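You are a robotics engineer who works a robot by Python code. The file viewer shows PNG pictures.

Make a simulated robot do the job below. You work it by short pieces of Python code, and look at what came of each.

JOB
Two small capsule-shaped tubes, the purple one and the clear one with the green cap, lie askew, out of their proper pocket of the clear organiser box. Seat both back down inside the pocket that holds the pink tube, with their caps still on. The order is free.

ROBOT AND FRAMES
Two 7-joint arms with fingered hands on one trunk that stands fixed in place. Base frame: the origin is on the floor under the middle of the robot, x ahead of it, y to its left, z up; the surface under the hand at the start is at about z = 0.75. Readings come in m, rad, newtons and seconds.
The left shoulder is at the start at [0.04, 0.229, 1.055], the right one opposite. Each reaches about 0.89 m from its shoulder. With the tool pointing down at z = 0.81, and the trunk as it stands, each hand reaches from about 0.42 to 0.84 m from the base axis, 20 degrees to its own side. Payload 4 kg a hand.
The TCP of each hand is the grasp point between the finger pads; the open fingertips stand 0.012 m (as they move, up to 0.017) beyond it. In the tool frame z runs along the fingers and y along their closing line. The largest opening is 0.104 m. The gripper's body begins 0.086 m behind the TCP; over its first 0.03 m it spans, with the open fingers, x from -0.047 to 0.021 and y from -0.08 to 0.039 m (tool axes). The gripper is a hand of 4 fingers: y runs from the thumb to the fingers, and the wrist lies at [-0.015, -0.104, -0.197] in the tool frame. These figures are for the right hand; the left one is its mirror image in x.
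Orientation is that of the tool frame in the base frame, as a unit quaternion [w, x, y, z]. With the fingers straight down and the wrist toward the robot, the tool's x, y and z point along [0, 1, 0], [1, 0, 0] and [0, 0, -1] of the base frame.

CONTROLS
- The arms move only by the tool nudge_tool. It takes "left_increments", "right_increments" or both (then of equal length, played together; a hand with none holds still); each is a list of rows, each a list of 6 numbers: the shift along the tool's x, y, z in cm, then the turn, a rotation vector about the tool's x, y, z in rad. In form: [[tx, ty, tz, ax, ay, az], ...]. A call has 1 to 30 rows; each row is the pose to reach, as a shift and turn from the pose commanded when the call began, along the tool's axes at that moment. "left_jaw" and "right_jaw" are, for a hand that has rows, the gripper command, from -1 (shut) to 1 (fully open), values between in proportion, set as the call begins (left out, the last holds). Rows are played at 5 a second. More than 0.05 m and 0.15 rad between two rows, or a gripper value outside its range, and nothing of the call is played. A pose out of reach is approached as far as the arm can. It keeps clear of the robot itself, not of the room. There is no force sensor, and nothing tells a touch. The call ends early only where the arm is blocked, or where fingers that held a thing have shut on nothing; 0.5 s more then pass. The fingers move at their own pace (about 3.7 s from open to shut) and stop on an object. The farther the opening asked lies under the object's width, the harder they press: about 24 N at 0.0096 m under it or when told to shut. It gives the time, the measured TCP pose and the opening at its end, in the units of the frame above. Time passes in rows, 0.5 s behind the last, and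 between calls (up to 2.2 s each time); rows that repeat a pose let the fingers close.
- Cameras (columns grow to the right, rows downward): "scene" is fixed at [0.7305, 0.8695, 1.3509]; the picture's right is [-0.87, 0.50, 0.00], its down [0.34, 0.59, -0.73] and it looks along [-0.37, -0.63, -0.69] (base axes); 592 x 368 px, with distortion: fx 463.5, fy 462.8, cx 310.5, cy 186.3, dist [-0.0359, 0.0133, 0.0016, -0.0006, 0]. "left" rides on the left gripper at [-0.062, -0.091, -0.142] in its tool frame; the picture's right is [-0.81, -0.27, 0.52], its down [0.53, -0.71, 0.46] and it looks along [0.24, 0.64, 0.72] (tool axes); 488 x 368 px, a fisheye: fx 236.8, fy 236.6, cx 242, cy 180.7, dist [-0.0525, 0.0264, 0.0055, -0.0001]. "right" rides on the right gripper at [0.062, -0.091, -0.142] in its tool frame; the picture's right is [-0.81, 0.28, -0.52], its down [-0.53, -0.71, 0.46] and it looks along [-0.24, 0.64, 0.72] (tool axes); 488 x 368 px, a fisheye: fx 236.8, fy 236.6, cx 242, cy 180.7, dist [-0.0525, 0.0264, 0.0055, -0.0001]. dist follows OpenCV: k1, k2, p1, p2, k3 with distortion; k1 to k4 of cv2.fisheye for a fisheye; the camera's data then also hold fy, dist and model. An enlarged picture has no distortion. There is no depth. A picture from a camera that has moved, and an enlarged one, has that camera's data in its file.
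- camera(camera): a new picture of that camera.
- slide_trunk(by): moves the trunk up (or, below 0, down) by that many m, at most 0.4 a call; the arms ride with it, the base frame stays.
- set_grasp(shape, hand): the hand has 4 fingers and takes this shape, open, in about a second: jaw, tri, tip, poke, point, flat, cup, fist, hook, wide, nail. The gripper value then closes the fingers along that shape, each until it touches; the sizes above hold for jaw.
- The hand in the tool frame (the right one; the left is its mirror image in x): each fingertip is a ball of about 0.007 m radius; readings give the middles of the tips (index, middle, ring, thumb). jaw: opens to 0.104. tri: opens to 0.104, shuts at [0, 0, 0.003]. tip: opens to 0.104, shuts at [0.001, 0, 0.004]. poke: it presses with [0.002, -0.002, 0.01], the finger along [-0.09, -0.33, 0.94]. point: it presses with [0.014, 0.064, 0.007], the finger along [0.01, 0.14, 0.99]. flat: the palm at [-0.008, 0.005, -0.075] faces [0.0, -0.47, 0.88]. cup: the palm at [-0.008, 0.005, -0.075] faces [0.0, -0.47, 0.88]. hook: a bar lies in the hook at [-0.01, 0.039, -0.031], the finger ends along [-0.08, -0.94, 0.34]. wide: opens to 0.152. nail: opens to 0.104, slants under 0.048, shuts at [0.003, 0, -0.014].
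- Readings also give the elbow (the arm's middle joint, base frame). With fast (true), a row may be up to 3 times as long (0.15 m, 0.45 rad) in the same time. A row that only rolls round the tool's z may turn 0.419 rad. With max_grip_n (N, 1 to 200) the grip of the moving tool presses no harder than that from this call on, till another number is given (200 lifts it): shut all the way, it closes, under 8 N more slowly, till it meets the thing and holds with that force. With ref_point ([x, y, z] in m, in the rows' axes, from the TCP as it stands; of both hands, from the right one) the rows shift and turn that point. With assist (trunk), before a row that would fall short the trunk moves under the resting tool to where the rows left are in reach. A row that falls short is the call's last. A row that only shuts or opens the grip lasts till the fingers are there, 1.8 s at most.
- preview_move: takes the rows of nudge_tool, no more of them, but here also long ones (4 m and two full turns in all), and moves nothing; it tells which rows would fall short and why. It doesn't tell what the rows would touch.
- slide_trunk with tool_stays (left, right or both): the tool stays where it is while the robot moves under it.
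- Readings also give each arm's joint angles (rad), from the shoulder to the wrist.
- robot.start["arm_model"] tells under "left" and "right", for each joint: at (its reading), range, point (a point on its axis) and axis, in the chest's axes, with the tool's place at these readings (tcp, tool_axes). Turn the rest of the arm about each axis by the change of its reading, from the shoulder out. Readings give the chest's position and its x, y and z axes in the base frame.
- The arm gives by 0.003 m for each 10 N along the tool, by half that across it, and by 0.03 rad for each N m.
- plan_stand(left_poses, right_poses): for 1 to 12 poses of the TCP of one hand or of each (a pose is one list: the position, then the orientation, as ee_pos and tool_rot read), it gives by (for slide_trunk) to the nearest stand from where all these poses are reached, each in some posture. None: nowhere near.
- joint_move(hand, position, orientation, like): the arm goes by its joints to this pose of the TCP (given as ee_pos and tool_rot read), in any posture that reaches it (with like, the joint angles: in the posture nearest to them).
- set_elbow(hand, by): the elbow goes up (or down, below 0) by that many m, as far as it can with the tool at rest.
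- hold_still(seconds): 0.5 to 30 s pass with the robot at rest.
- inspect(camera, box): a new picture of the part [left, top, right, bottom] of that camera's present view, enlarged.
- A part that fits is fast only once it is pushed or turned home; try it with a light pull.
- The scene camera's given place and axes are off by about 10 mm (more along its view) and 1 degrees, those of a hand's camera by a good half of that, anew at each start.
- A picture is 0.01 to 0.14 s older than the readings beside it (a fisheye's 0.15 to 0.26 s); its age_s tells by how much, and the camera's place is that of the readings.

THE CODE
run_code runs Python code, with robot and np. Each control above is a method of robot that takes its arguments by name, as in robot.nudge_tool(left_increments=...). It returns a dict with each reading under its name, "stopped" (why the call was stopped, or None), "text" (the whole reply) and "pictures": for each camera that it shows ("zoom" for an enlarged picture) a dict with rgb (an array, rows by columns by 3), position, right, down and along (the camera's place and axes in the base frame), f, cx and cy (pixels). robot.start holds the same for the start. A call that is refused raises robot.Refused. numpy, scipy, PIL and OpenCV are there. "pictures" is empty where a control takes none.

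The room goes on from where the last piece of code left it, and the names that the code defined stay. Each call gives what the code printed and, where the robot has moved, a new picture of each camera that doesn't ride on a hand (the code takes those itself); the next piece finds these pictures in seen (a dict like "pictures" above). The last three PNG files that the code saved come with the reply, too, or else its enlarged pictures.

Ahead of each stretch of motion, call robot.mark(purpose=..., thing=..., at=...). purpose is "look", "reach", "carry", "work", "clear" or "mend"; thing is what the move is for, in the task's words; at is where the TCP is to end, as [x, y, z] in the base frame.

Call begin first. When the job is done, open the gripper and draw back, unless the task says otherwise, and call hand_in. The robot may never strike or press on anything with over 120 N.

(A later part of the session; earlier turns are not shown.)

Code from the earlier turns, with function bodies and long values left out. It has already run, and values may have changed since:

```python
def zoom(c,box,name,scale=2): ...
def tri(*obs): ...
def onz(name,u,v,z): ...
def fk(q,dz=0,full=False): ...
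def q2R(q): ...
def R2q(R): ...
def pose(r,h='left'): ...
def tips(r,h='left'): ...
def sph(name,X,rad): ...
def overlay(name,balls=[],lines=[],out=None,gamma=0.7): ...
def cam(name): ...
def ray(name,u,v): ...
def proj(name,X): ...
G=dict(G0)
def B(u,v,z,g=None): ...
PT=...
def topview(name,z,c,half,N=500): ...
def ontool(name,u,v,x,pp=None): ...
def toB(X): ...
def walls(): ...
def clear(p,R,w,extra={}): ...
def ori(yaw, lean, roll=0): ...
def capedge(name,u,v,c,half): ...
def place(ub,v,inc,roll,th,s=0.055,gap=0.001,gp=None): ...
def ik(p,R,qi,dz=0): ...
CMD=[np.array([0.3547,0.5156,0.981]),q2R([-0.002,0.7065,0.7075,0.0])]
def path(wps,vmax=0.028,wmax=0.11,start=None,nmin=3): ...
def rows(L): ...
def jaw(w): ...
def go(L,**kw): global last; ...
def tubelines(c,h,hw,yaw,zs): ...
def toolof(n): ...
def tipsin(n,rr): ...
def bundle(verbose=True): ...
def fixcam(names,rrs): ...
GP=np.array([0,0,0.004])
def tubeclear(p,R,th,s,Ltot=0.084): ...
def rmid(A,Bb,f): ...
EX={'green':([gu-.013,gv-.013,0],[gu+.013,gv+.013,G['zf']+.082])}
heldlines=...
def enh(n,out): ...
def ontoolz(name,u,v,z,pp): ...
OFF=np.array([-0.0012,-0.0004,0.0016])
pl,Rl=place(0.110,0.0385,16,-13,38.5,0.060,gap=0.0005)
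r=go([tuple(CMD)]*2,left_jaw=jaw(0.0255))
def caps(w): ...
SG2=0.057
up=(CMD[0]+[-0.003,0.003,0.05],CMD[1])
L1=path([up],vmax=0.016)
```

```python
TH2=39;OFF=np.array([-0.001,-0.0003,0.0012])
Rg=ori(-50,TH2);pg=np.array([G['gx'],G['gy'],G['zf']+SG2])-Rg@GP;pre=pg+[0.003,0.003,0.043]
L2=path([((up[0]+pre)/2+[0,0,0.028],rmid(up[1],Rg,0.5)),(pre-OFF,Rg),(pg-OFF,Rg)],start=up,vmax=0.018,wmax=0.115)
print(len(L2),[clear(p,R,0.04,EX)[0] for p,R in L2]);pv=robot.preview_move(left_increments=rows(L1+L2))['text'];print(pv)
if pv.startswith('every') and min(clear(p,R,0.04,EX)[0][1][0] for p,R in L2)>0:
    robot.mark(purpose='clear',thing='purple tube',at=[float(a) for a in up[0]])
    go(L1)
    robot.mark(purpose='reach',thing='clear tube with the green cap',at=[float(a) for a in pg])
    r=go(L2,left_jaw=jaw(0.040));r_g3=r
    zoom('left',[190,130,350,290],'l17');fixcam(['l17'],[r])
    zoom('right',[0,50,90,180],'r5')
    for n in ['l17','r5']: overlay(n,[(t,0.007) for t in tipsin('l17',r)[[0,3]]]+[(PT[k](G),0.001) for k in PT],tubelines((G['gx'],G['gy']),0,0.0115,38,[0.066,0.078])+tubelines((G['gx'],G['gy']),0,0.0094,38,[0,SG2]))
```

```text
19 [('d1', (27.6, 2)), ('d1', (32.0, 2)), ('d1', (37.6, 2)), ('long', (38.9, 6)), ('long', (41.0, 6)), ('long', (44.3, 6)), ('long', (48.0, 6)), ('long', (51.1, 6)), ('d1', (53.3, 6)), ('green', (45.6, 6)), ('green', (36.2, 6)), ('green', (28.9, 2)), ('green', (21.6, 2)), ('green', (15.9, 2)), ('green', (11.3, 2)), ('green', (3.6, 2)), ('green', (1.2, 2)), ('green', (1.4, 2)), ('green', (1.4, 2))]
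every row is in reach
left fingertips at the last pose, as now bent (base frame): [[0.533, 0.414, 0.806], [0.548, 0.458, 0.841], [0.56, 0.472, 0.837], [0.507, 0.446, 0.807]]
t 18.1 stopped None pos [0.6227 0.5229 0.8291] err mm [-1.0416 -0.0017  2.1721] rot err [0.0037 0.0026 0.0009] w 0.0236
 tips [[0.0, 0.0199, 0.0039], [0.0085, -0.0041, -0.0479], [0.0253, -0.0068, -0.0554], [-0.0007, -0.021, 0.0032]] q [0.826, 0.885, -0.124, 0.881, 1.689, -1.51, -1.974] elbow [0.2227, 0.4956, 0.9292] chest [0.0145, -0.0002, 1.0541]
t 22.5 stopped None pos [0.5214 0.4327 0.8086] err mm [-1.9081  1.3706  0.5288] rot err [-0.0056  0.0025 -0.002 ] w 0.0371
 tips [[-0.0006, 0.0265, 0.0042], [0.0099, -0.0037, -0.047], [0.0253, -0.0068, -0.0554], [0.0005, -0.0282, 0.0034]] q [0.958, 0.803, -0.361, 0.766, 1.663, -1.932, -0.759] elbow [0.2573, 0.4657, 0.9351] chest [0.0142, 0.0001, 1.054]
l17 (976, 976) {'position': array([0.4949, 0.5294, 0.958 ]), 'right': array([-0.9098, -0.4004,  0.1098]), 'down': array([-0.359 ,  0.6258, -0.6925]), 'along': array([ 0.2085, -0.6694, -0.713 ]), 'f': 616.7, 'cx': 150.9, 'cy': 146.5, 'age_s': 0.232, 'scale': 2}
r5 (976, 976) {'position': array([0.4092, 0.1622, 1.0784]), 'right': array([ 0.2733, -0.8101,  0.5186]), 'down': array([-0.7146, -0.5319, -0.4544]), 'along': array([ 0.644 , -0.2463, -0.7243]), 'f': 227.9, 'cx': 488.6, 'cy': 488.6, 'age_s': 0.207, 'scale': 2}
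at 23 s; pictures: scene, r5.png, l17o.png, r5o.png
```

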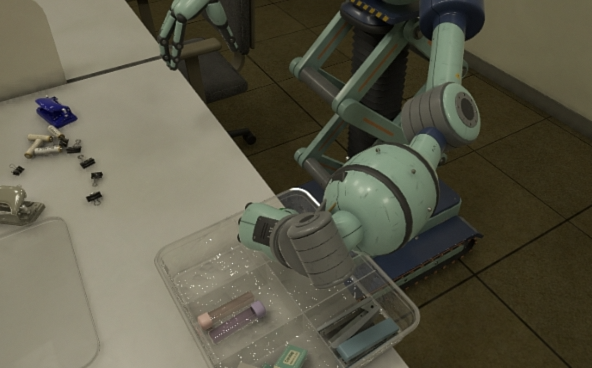

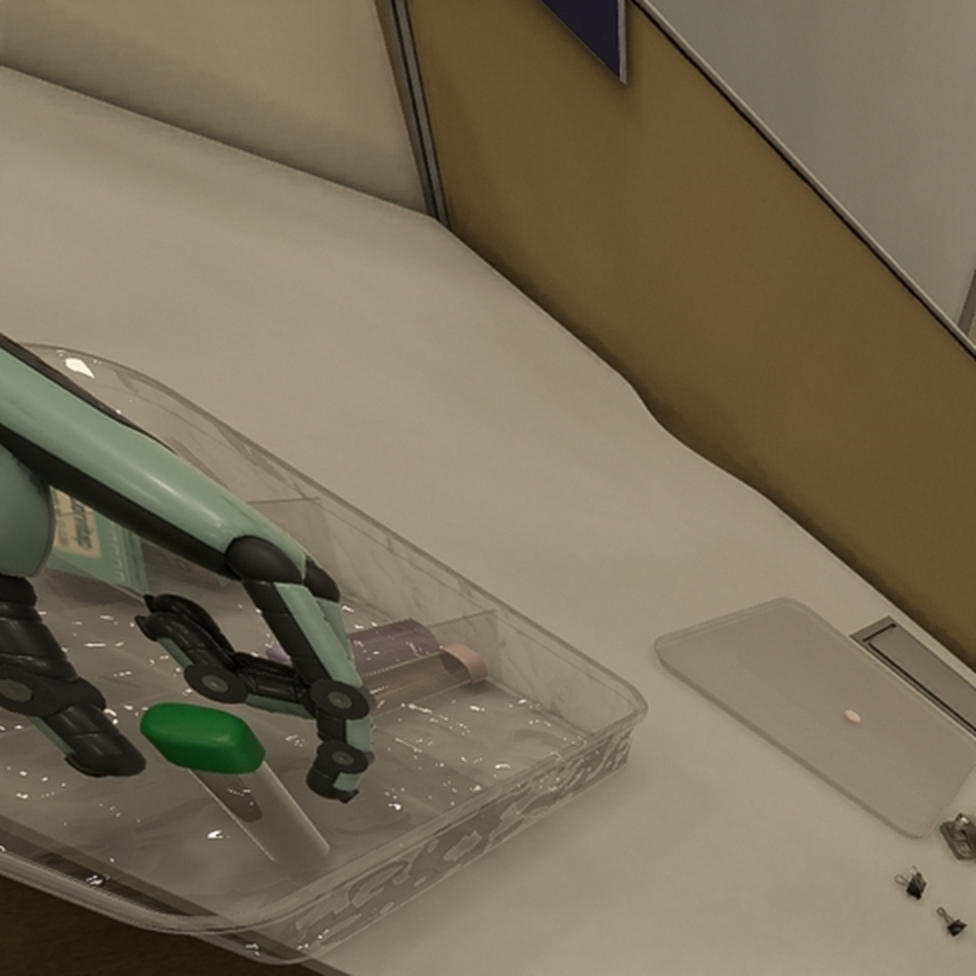

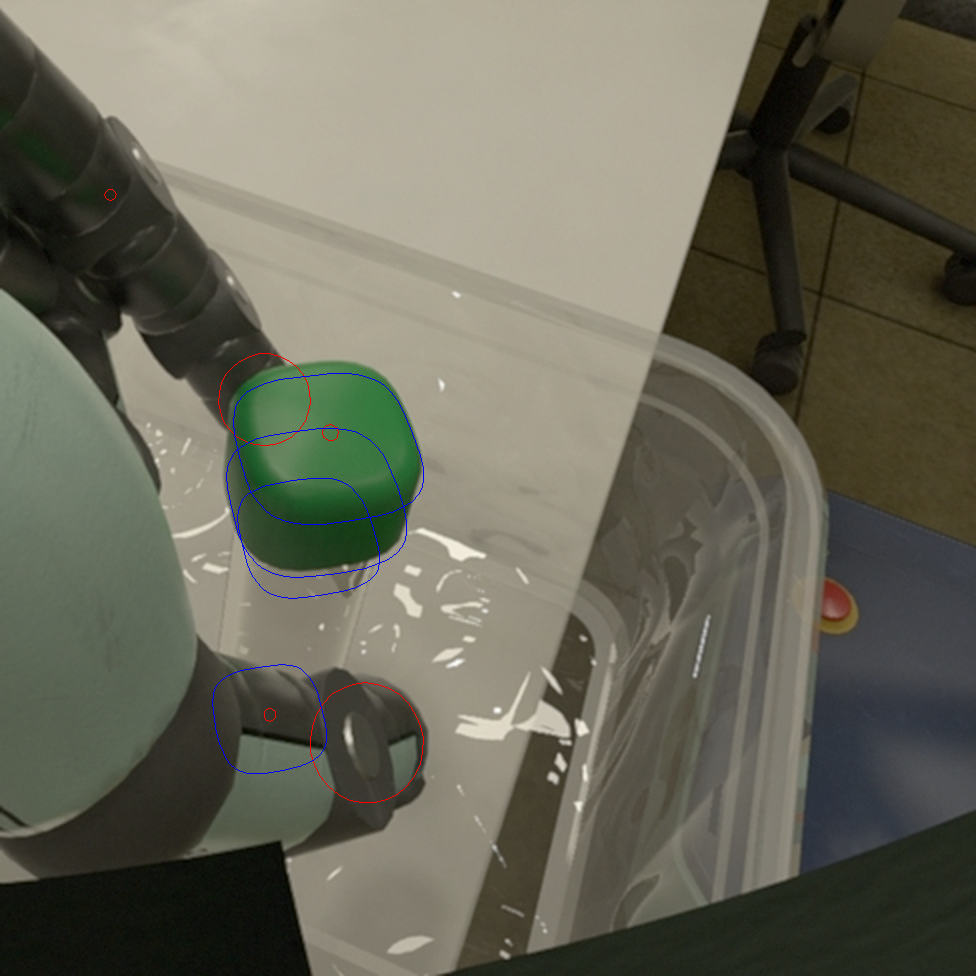

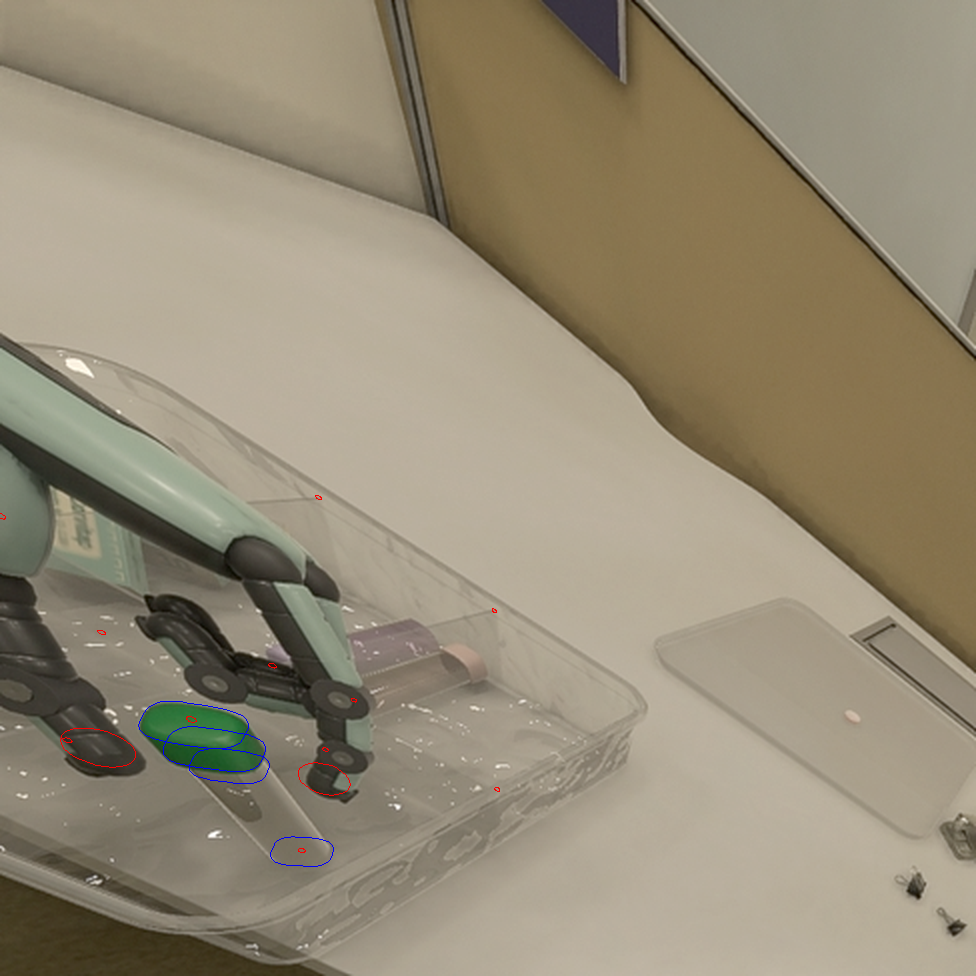

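```python
pg_=CMD[0]+Rg[:,1]*0.002
r=go([(pg_,Rg)]*4,left_jaw=-1,max_grip_n=8);r_g4=r
zoom('left',[190,130,350,290],'l18');fixcam(['l18'],[r])
zoom('right',[0,50,90,180],'r6');zoom('scene',[190,250,310,360],'s16')
overlay('l18',[(t,0.007) for t in tipsin('l18',r)[[0,3]]],tubelines((G['gx'],G['gy']),0,0.0115,38,[0.066,0.078])+tubelines((G['gx'],G['gy']),0,0.0094,38,[0,SG2]))
PU={'purple':([0.04,0.029,0],[0.11,0.047,G['zf']+0.019]),'pcap':([0.027,0.026,0],[0.041,0.047,G['zf']+0.0215])}
for v in [0.061,0.063]:
  for roll in [12,16,20,24]:
    for inc in [17,20,23]:
        p,R=place(0.112,v,inc,roll,TH2-1,SG2,gap=0.0005);print(v,roll,inc,p,clear(p,R,0.025,PU))
```

```text
t 23.8 stopped None pos [0.523  0.431  0.8087] err mm [-1.5936  1.2027  0.6288] rot err [-0.0014  0.002  -0.003 ] w 0.0088
 tips [[-0.0003, 0.0163, 0.0058], [0.0099, -0.0037, -0.047], [0.0253, -0.0068, -0.0554], [-0.0005, -0.0142, 0.0044]] q [0.96, 0.801, -0.361, 0.771, 1.663, -1.932, -0.754] elbow [0.2627, 0.4658, 0.939] chest [0.0142, -0.0, 1.054]
l18 (976, 976) {'position': array([0.4957, 0.5285, 0.9595]), 'right': array([-0.9096, -0.4005,  0.1108]), 'down': array([-0.3603,  0.6273, -0.6904]), 'along': array([ 0.2069, -0.6679, -0.7149]), 'f': 616.7, 'cx': 150.9, 'cy': 146.5, 'age_s': 0.244, 'scale': 2}
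r6 (976, 976) {'position': array([0.4092, 0.1622, 1.0784]), 'right': array([ 0.2733, -0.8102,  0.5185]), 'down': array([-0.7146, -0.5319, -0.4545]), 'along': array([ 0.644 , -0.2463, -0.7243]), 'f': 227.9, 'cx': 488.6, 'cy': 488.6, 'age_s': 0.187, 'scale': 2}
s16 (1184, 746) {'position': array([0.7305, 0.8695, 1.3509]), 'right': array([-0.8651,  0.5015,  0.    ]), 'down': array([ 0.3437,  0.5928, -0.7283]), 'along': array([-0.3653, -0.6301, -0.6853]), 'f': 1559.6, 'cx': 500.4, 'cy': -214.9, 'age_s': 0.083, 'scale': 2}
0.061 12 17 [0.6297 0.5411 0.7786] [('purple', (-4.4, 2)), ('pcap', (2.1, 1)), ('d2', (2.5, 5))]
0.061 12 20 [0.6308 0.5412 0.7814] [('purple', (-1.7, 2)), ('d2', (3.2, 5)), ('pcap', (5.6, 1))]
0.061 12 23 [0.6321 0.5413 0.7841] [('purple', (1.0, 2)), ('d2', (3.9, 5)), ('pcap', (9.0, 2))]
0.061 16 17 [0.6297 0.541  0.7786] [('purple', (-5.7, 2)), ('pcap', (0.2, 1)), ('d2', (4.3, 5))]
0.061 16 20 [0.6308 0.541  0.7814] [('purple', (-2.9, 2)), ('pcap', (3.7, 1)), ('d2', (4.9, 5))]
0.061 16 23 [0.6321 0.5411 0.7841] [('purple', (-0.2, 2)), ('d2', (5.5, 5)), ('pcap', (7.2, 1))]
0.061 20 17 [0.6297 0.5408 0.7785] [('purple', (-6.9, 2)), ('pcap', (-1.6, 1)), ('long', (3.2, 0))]
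0.061 20 20 [0.6308 0.5409 0.7813] [('purple', (-4.1, 2)), ('pcap', (1.9, 1)), ('d2', (6.5, 5))]
0.061 20 23 [0.6321 0.5409 0.784 ] [('purple', (-1.4, 2)), ('pcap', (5.3, 1)), ('d2', (7.3, 5))]
0.061 24 17 [0.6297 0.5407 0.7785] [('purple', (-7.8, 2)), ('pcap', (-3.5, 1)), ('long', (0.6, 0))]
0.061 24 20 [0.6308 0.5407 0.7813] [('purple', (-5.3, 2)), ('pcap', (-0.0, 1)), ('long', (6.2, 0))]
0.061 24 23 [0.6321 0.5408 0.784 ] [('purple', (-2.6, 2)), ('pcap', (3.5, 1)), ('d1', (7.8, 7))]
0.063 12 17 [0.6296 0.5431 0.7786] [('purple', (-4.4, 2)), ('d2', (0.6, 5)), ('pcap', (2.1, 1))]
0.063 12 20 [0.6308 0.5432 0.7814] [('purple', (-1.7, 2)), ('d2', (1.3, 5)), ('pcap', (5.6, 1))]
0.063 12 23 [0.632  0.5433 0.7841] [('purple', (1.0, 2)), ('d2', (2.0, 5)), ('pcap', (9.0, 2))]
0.063 16 17 [0.6296 0.543  0.7786] [('purple', (-5.7, 2)), ('pcap', (0.2, 1)), ('d2', (2.3, 5))]
0.063 16 20 [0.6307 0.543  0.7814] [('purple', (-2.9, 2)), ('d2', (2.9, 5)), ('pcap', (3.7, 1))]
0.063 16 23 [0.632  0.5431 0.7841] [('purple', (-0.2, 2)), ('d2', (3.6, 5)), ('pcap', (7.2, 1))]
0.063 20 17 [0.6296 0.5428 0.7785] [('purple', (-6.9, 2)), ('pcap', (-1.6, 1)), ('long', (3.2, 0))]
0.063 20 20 [0.6307 0.5429 0.7813] [('purple', (-4.1, 2)), ('pcap', (1.9, 1)), ('d2', (4.5, 5))]
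0.063 20 23 [0.632  0.5429 0.784 ] [('purple', (-1.4, 2)), ('pcap', (5.3, 1)), ('d2', (5.4, 5))]
0.063 24 17 [0.6296 0.5427 0.7785] [('purple', (-7.8, 2)), ('pcap', (-3.5, 1)), ('long', (0.6, 0))]
0.063 24 20 [0.6307 0.5427 0.7813] [('purple', (-5.3, 2)), ('pcap', (-0.0, 1)), ('long', (6.2, 0))]
0.063 24 23 [0.632  0.5428 0.784 ] [('purple', (-2.6, 2)), ('pcap', (3.5, 1)), ('d2', (7.2, 5))]
at 24 s; pictures: scene, r6.png, s16.png, l18o.png
```

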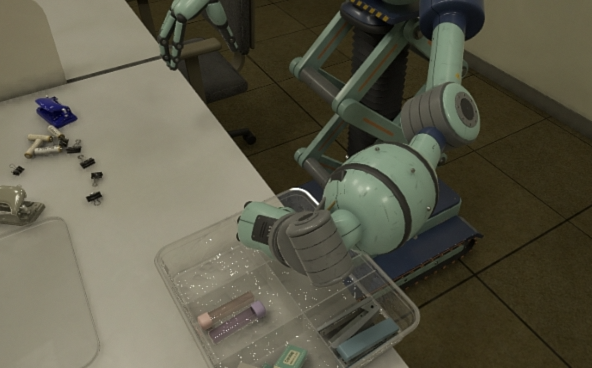

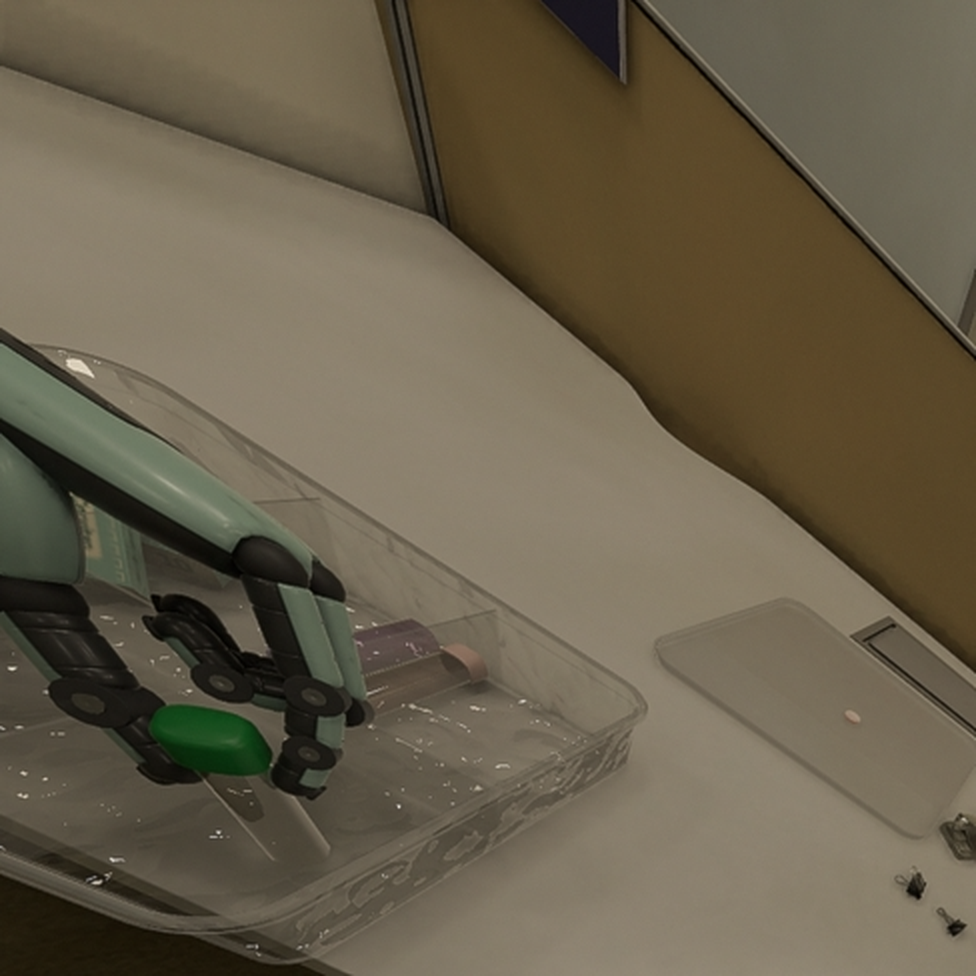

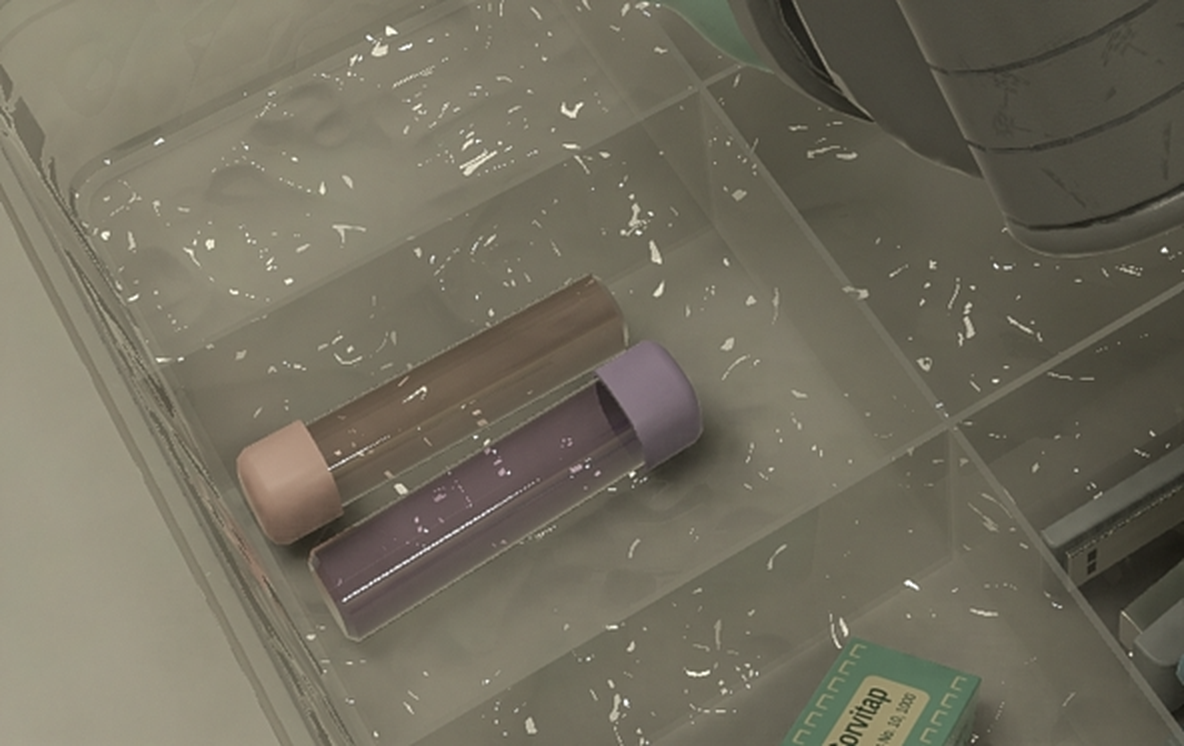

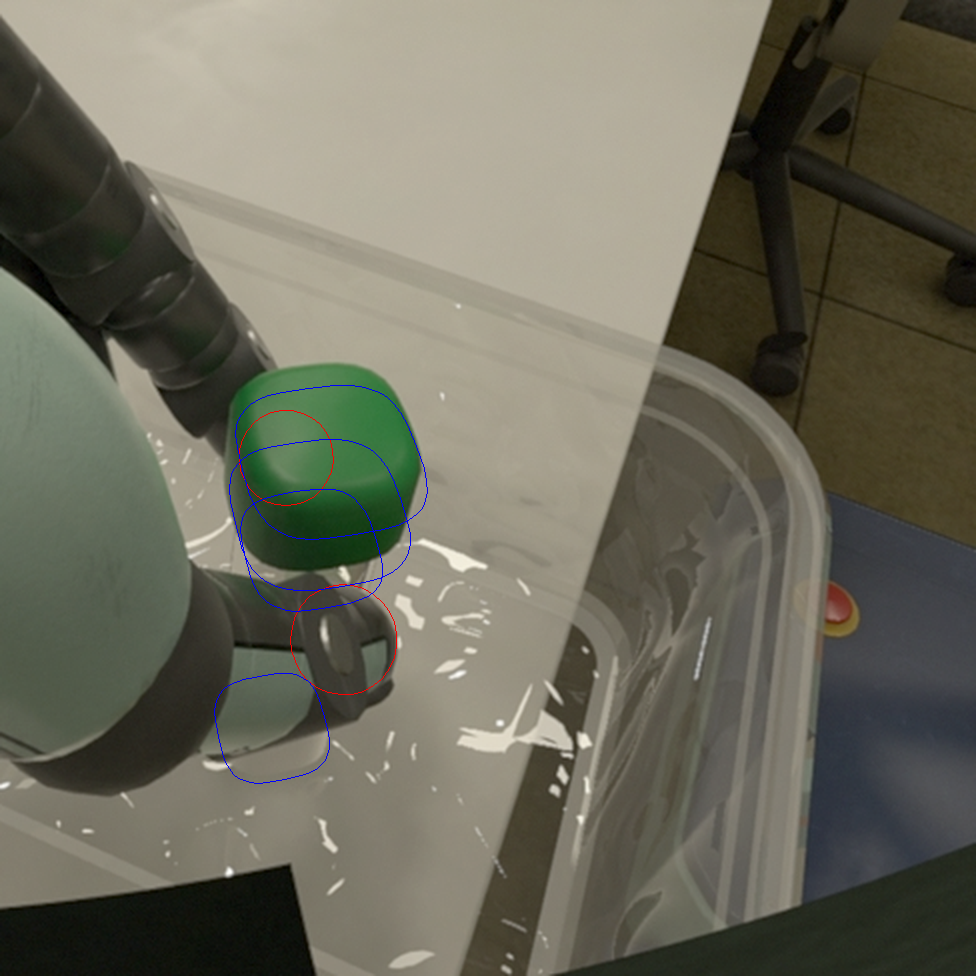

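```python
p2,R2=place(0.112,0.062,22,11,TH2-1,SG2,gap=0.0005)
hov=p2-OFF+[-0.005,-0.001,0.047]
L=path([(pg_+[0.002,0.002,0.044],rmid(Rg,R2,0.05)),(np.array([0.562,0.475,0.880]),rmid(Rg,R2,0.55)),(hov,R2)],vmax=0.018,wmax=0.105)
cl=[(clear(p,R,0.021)[0],tubeclear(p,R,TH2,SG2,0.081)[0]) for p,R in L];print(len(L),cl)
pv=robot.preview_move(left_increments=rows(L+[(p2-OFF,R2)]))['text'];print(pv)
if pv.startswith('every') and min(c[1][1] for c in cl[3:])>6 and min(c[0][1][0] for c in cl)>5:
    robot.mark(purpose='carry',thing='clear tube with the green cap',at=[float(a) for a in p2])
    r=go(L);r_h2=r
    zoom('left',[190,130,390,330],'l19');fixcam(['l19'],[r])
    zoom('scene',[195,245,315,355],'s17');zoom('right',[0,20,120,130],'r7')
    for n in ['l19','s17','r7']: overlay(n,[(t,0.007) for t in tipsin('l19',r)[[0,3]]]+[(PT[k](G),0.001) for k in PT],heldlines('l19',TH2-1,SG2,0.081))
```

```text
21 [(('long', (13.7, 9)), ('floor', 2.1)), (('long', (24.4, 9)), ('floor', 12.4)), (('long', (36.7, 9)), ('floor', 24.0)), (('d1', (46.2, 6)), ('d1', 33.3)), (('d1', (50.9, 6)), ('d1', 31.7)), (('d1', (54.4, 6)), ('d1', 28.8)), (('d1', (57.3, 6)), ('d1', 25.1)), (('d1', (60.0, 6)), ('d1', 21.5)), (('d1', (62.5, 6)), ('long', 18.9)), (('d1', (65.0, 6)), ('long', 17.9)), (('d1', (67.2, 6)), ('long', 21.3)), (('long', (68.7, 2)), ('d1', 24.8)), (('long', (66.7, 2)), ('d1', 27.5)), (('long', (62.6, 2)), ('d1', 29.4)), (('d1', (56.6, 2)), ('d1', 31.1)), (('d1', (50.3, 2)), ('d1', 33.2)), (('d1', (44.8, 2)), ('d1', 36.0)), (('d1', (41.1, 2)), ('far', 31.9)), (('d1', (39.4, 2)), ('far', 22.1)), (('d2', (32.1, 6)), ('far', 14.1)), (('d2', (25.9, 6)), ('far', 8.3))]
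every row is in reach
left fingertips at the last pose, as now bent (base frame): [[0.634, 0.527, 0.776], [0.616, 0.539, 0.829], [0.625, 0.539, 0.845], [0.634, 0.557, 0.782]]
t 28.6 stopped None pos [0.6268 0.5416 0.8303] err mm [-0.8321  0.0185  1.2545] rot err [ 0.0032 -0.0026 -0.0011] w 0.0141
 tips [[-0.0001, 0.0153, 0.0039], [0.0098, -0.0036, -0.0586], [0.0247, -0.004, -0.0661], [0.0006, -0.0131, 0.0031]] q [1.051, 0.916, -0.459, 0.867, 1.491, -1.566, -2.059] elbow [0.242, 0.496, 0.9659] chest [0.0142, -0.0003, 1.0533]
l19 (976, 976) {'position': array([0.5048, 0.6172, 0.9372]), 'right': array([-0.4357,  0.4337, -0.7887]), 'down': array([ 0.7074,  0.7068, -0.002 ]), 'along': array([ 0.5566, -0.5587, -0.6148]), 'f': 417.1, 'cx': 111.0, 'cy': 107.6, 'age_s': 0.228, 'scale': 2}
s17 (1184, 746) {'position': array([0.7305, 0.8695, 1.3509]), 'right': array([-0.8651,  0.5015,  0.    ]), 'down': array([ 0.3437,  0.5928, -0.7283]), 'along': array([-0.3653, -0.6301, -0.6853]), 'f': 1560.8, 'cx': 483.6, 'cy': -198.2, 'age_s': 0.067, 'scale': 2}
r7 (976, 976) {'position': array([0.4092, 0.1622, 1.0784]), 'right': array([ 0.2733, -0.8102,  0.5186]), 'down': array([-0.7146, -0.5319, -0.4545]), 'along': array([ 0.644 , -0.2463, -0.7243]), 'f': 256.8, 'cx': 550.5, 'cy': 550.5, 'age_s': 0.204, 'scale': 2}
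at 29 s; pictures: scene, l19o.png, s17o.png, r7o.png
```

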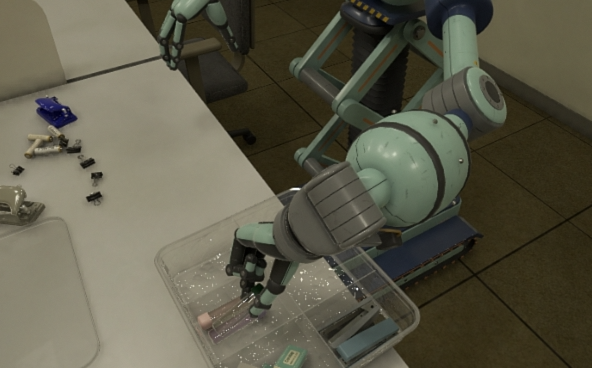

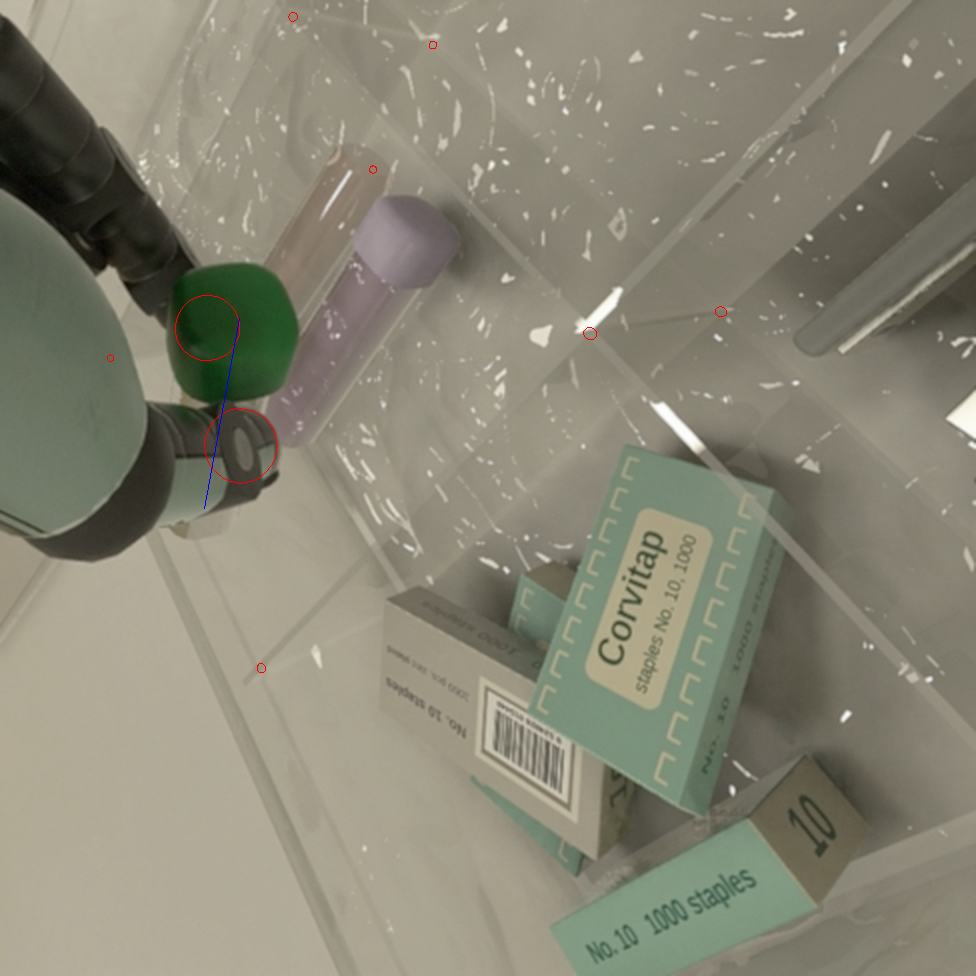

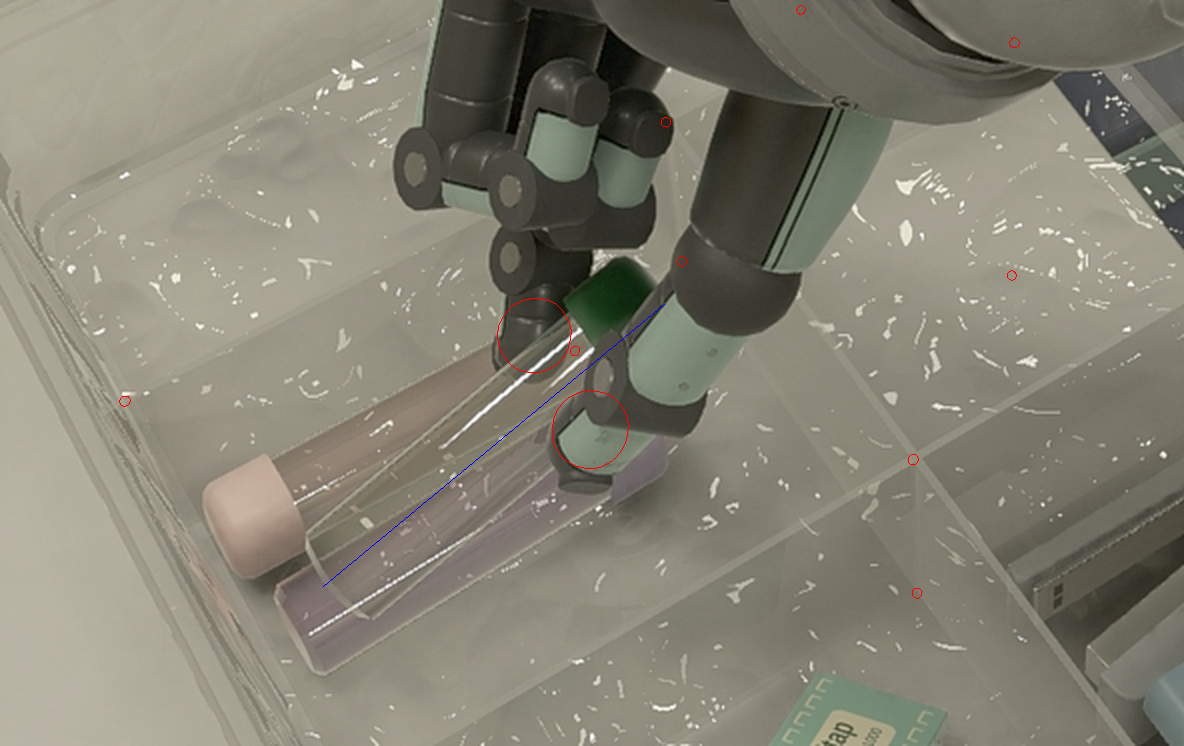

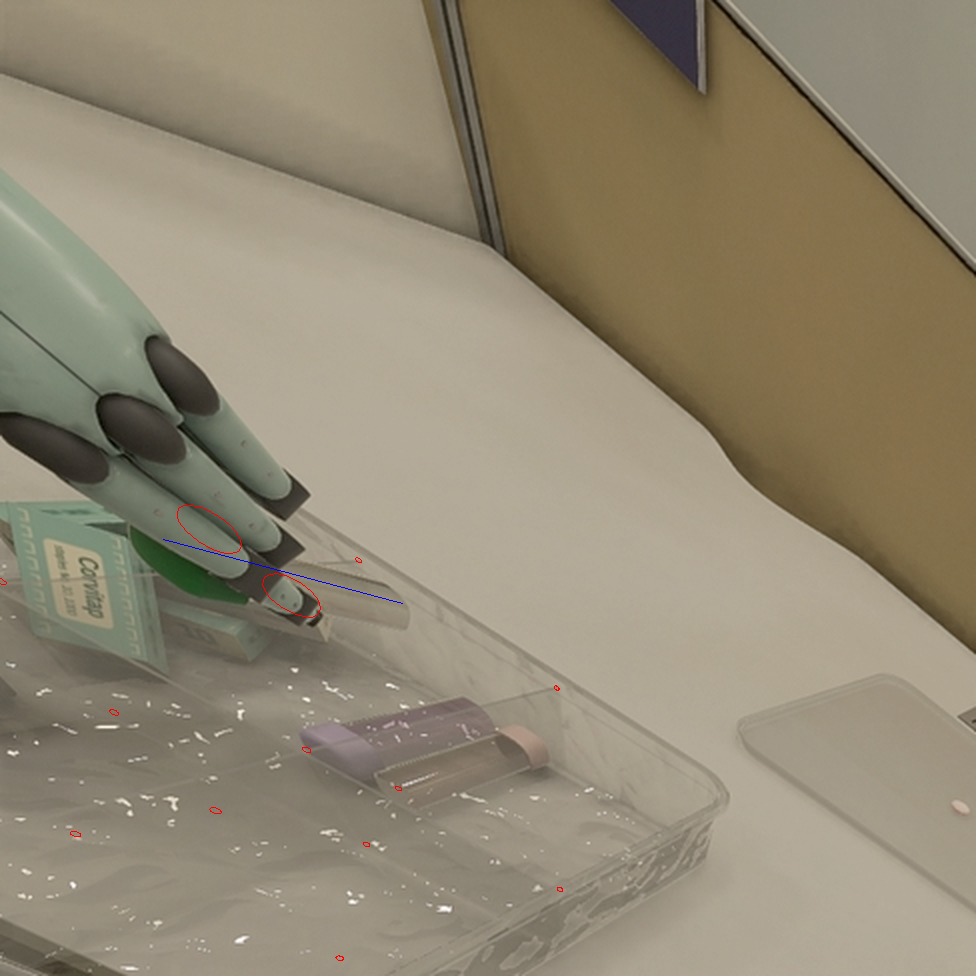

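```python
bot=tri(('s17',338,578),('l19',200,512),('r7',392,602));print(bot,toB(bot[0]))
p2,R2=place(0.111,0.0615,22,12,TH2-1,0.056,gap=0.0003);print(p2,clear(p2,R2,0.025,PU))
OFF2=np.array([-0.001,0.0006,0.0003])
robot.mark(purpose='carry',thing='clear tube with the green cap',at=[float(a) for a in p2])
r=go(path([(p2-OFF2+[-0.002,0,0.02],R2),(p2-OFF2,R2)],vmax=0.009));r_p2=r
zoom('left',[190,130,370,310],'l20');fixcam(['l20'],[r])
zoom('scene',[195,258,315,368],'s18');zoom('right',[0,20,120,130],'r8')
for n in ['l20','s18','r8']: overlay(n,[(PT[k](G),0.001) for k in PT],heldlines('l20',TH2-1,0.056,0.081))
```

```text
(array([0.6791, 0.5453, 0.8073]), [0.0002, 0.0017, 0.0018]) [[0.1047 0.0623 0.8073]]
[0.6316 0.5417 0.7827] [('purple', (-0.5, 2)), ('d2', (3.1, 5)), ('pcap', (7.4, 1))]
t 30.5 stopped None pos [0.6302 0.5406 0.7837] err mm [-2.3815 -0.5365  1.337 ] rot err [-0.0036  0.0007  0.002 ] w 0.0142
 tips [[-0.0001, 0.0153, 0.0039], [0.0098, -0.0036, -0.0586], [0.0247, -0.004, -0.0661], [-0.0001, -0.0142, 0.0033]] q [0.99, 0.885, -0.456, 0.817, 1.48, -1.497, -2.129] elbow [0.2437, 0.4849, 0.9519] chest [0.0143, -0.0003, 1.0532]
l20 (976, 976) {'position': array([0.509 , 0.6175, 0.8922]), 'right': array([-0.4359,  0.4419, -0.7841]), 'down': array([0.7091, 0.7051, 0.0031]), 'along': array([ 0.5542, -0.5546, -0.6206]), 'f': 509.5, 'cx': 129.4, 'cy': 125.6, 'age_s': 0.222, 'scale': 2}
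s18 (1184, 746) {'position': array([0.7305, 0.8695, 1.3509]), 'right': array([-0.8651,  0.5015,  0.    ]), 'down': array([ 0.3437,  0.5928, -0.7283]), 'along': array([-0.3653, -0.6301, -0.6853]), 'f': 1557.2, 'cx': 483.2, 'cy': -241.2, 'age_s': 0.06, 'scale': 2}
r8 (976, 976) {'position': array([0.4094, 0.1622, 1.0782]), 'right': array([ 0.2734, -0.8101,  0.5185]), 'down': array([-0.7147, -0.5319, -0.4543]), 'along': array([ 0.6438, -0.2463, -0.7244]), 'f': 256.8, 'cx': 550.5, 'cy': 550.5, 'age_s': 0.197, 'scale': 2}
at 31 s; pictures: scene, l20o.png, s18o.png, r8o.png
```

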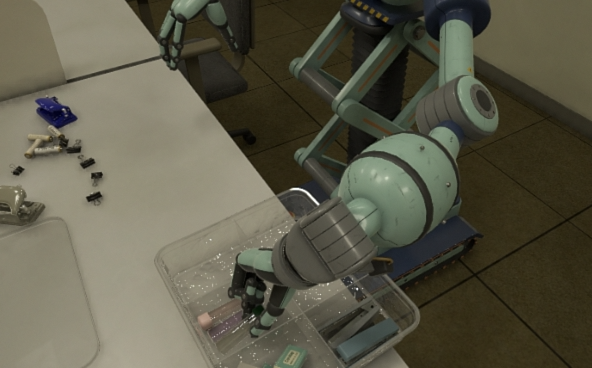

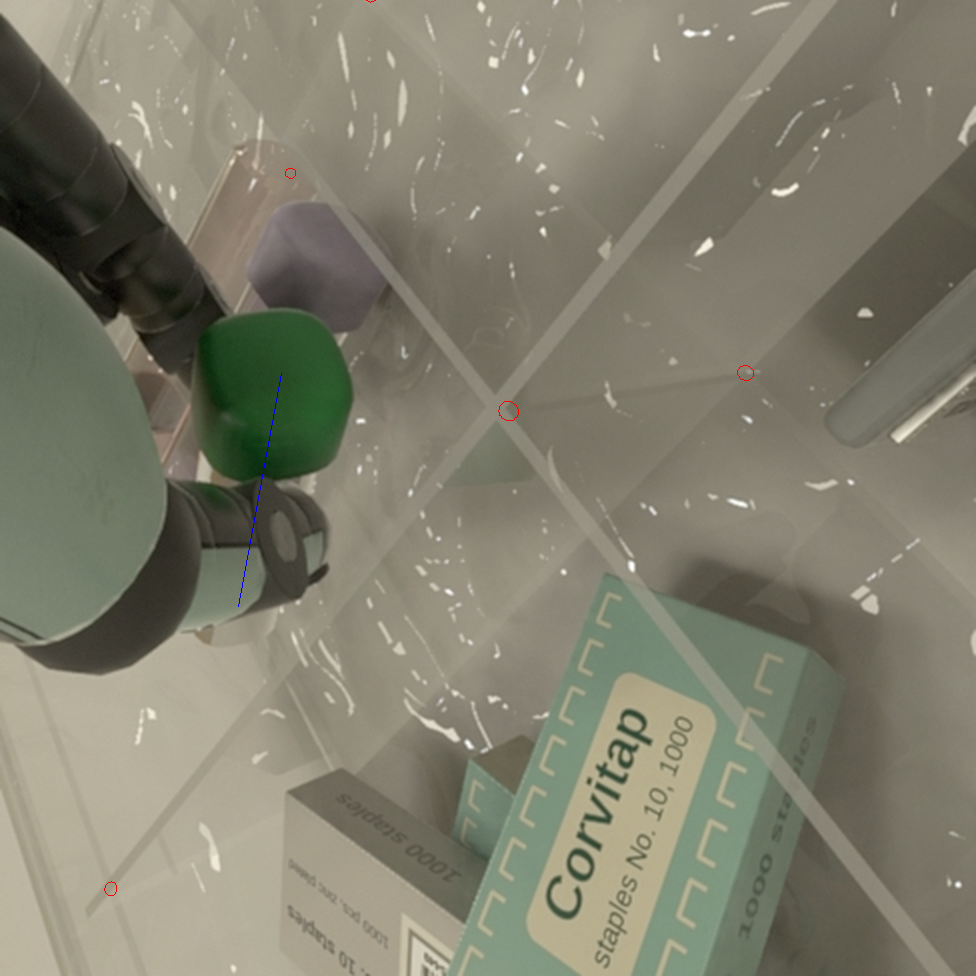

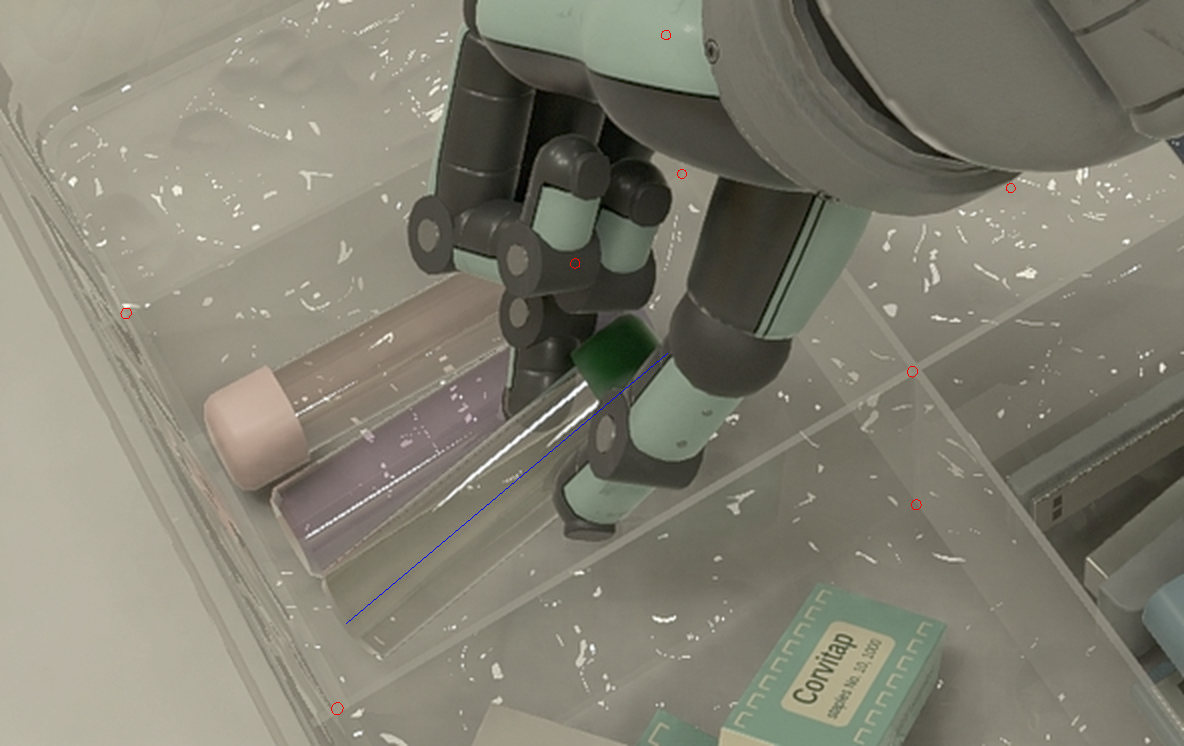

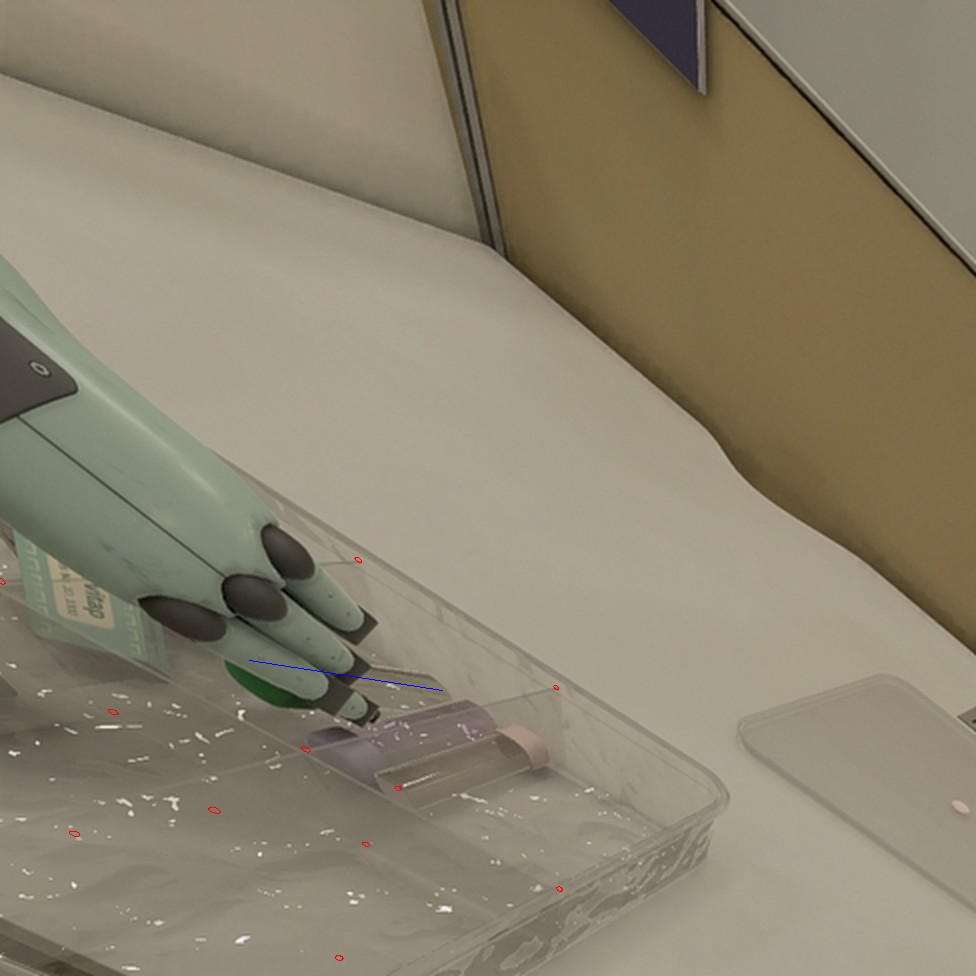

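```python
robot.mark(purpose='clear',thing='clear tube with the green cap',at=[float(a) for a in p2+[-0.005,-0.005,0.055]])
r=go([(CMD[0]+[0,0,0.0012],CMD[1])]*2,left_jaw=jaw(0.0255));r_o2=r
zoom('left',[190,130,370,310],'l21');fixcam(['l21'],[r])
zoom('scene',[195,258,315,368],'s19')
```

```text
t 31.4 stopped None pos [0.6308 0.5417 0.7843] err mm [-1.7815  0.5635  0.737 ] rot err [-0.005   0.0009 -0.0004] w 0.0171
 tips [[0.0006, 0.0165, 0.0031], [0.0098, -0.0036, -0.0586], [0.0247, -0.004, -0.0661], [-0.0008, -0.0158, 0.0029]] q [0.997, 0.881, -0.457, 0.81, 1.477, -1.503, -2.131] elbow [0.2482, 0.4846, 0.9523] chest [0.0144, -0.0003, 1.0532]
l21 (976, 976) {'position': array([0.5102, 0.6172, 0.8927]), 'right': array([-0.4367,  0.4436, -0.7826]), 'down': array([0.7107, 0.7034, 0.0021]), 'along': array([ 0.5515, -0.5553, -0.6225]), 'f': 509.5, 'cx': 129.4, 'cy': 125.6, 'age_s': 0.219, 'scale': 2}
s19 (1184, 746) {'position': array([0.7305, 0.8695, 1.3509]), 'right': array([-0.8651,  0.5015,  0.    ]), 'down': array([ 0.3437,  0.5928, -0.7283]), 'along': array([-0.3653, -0.6301, -0.6853]), 'f': 1557.2, 'cx': 483.2, 'cy': -241.2, 'age_s': 0.073, 'scale': 2}
at 32 s; pictures: scene, l21.png, s19.png
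```

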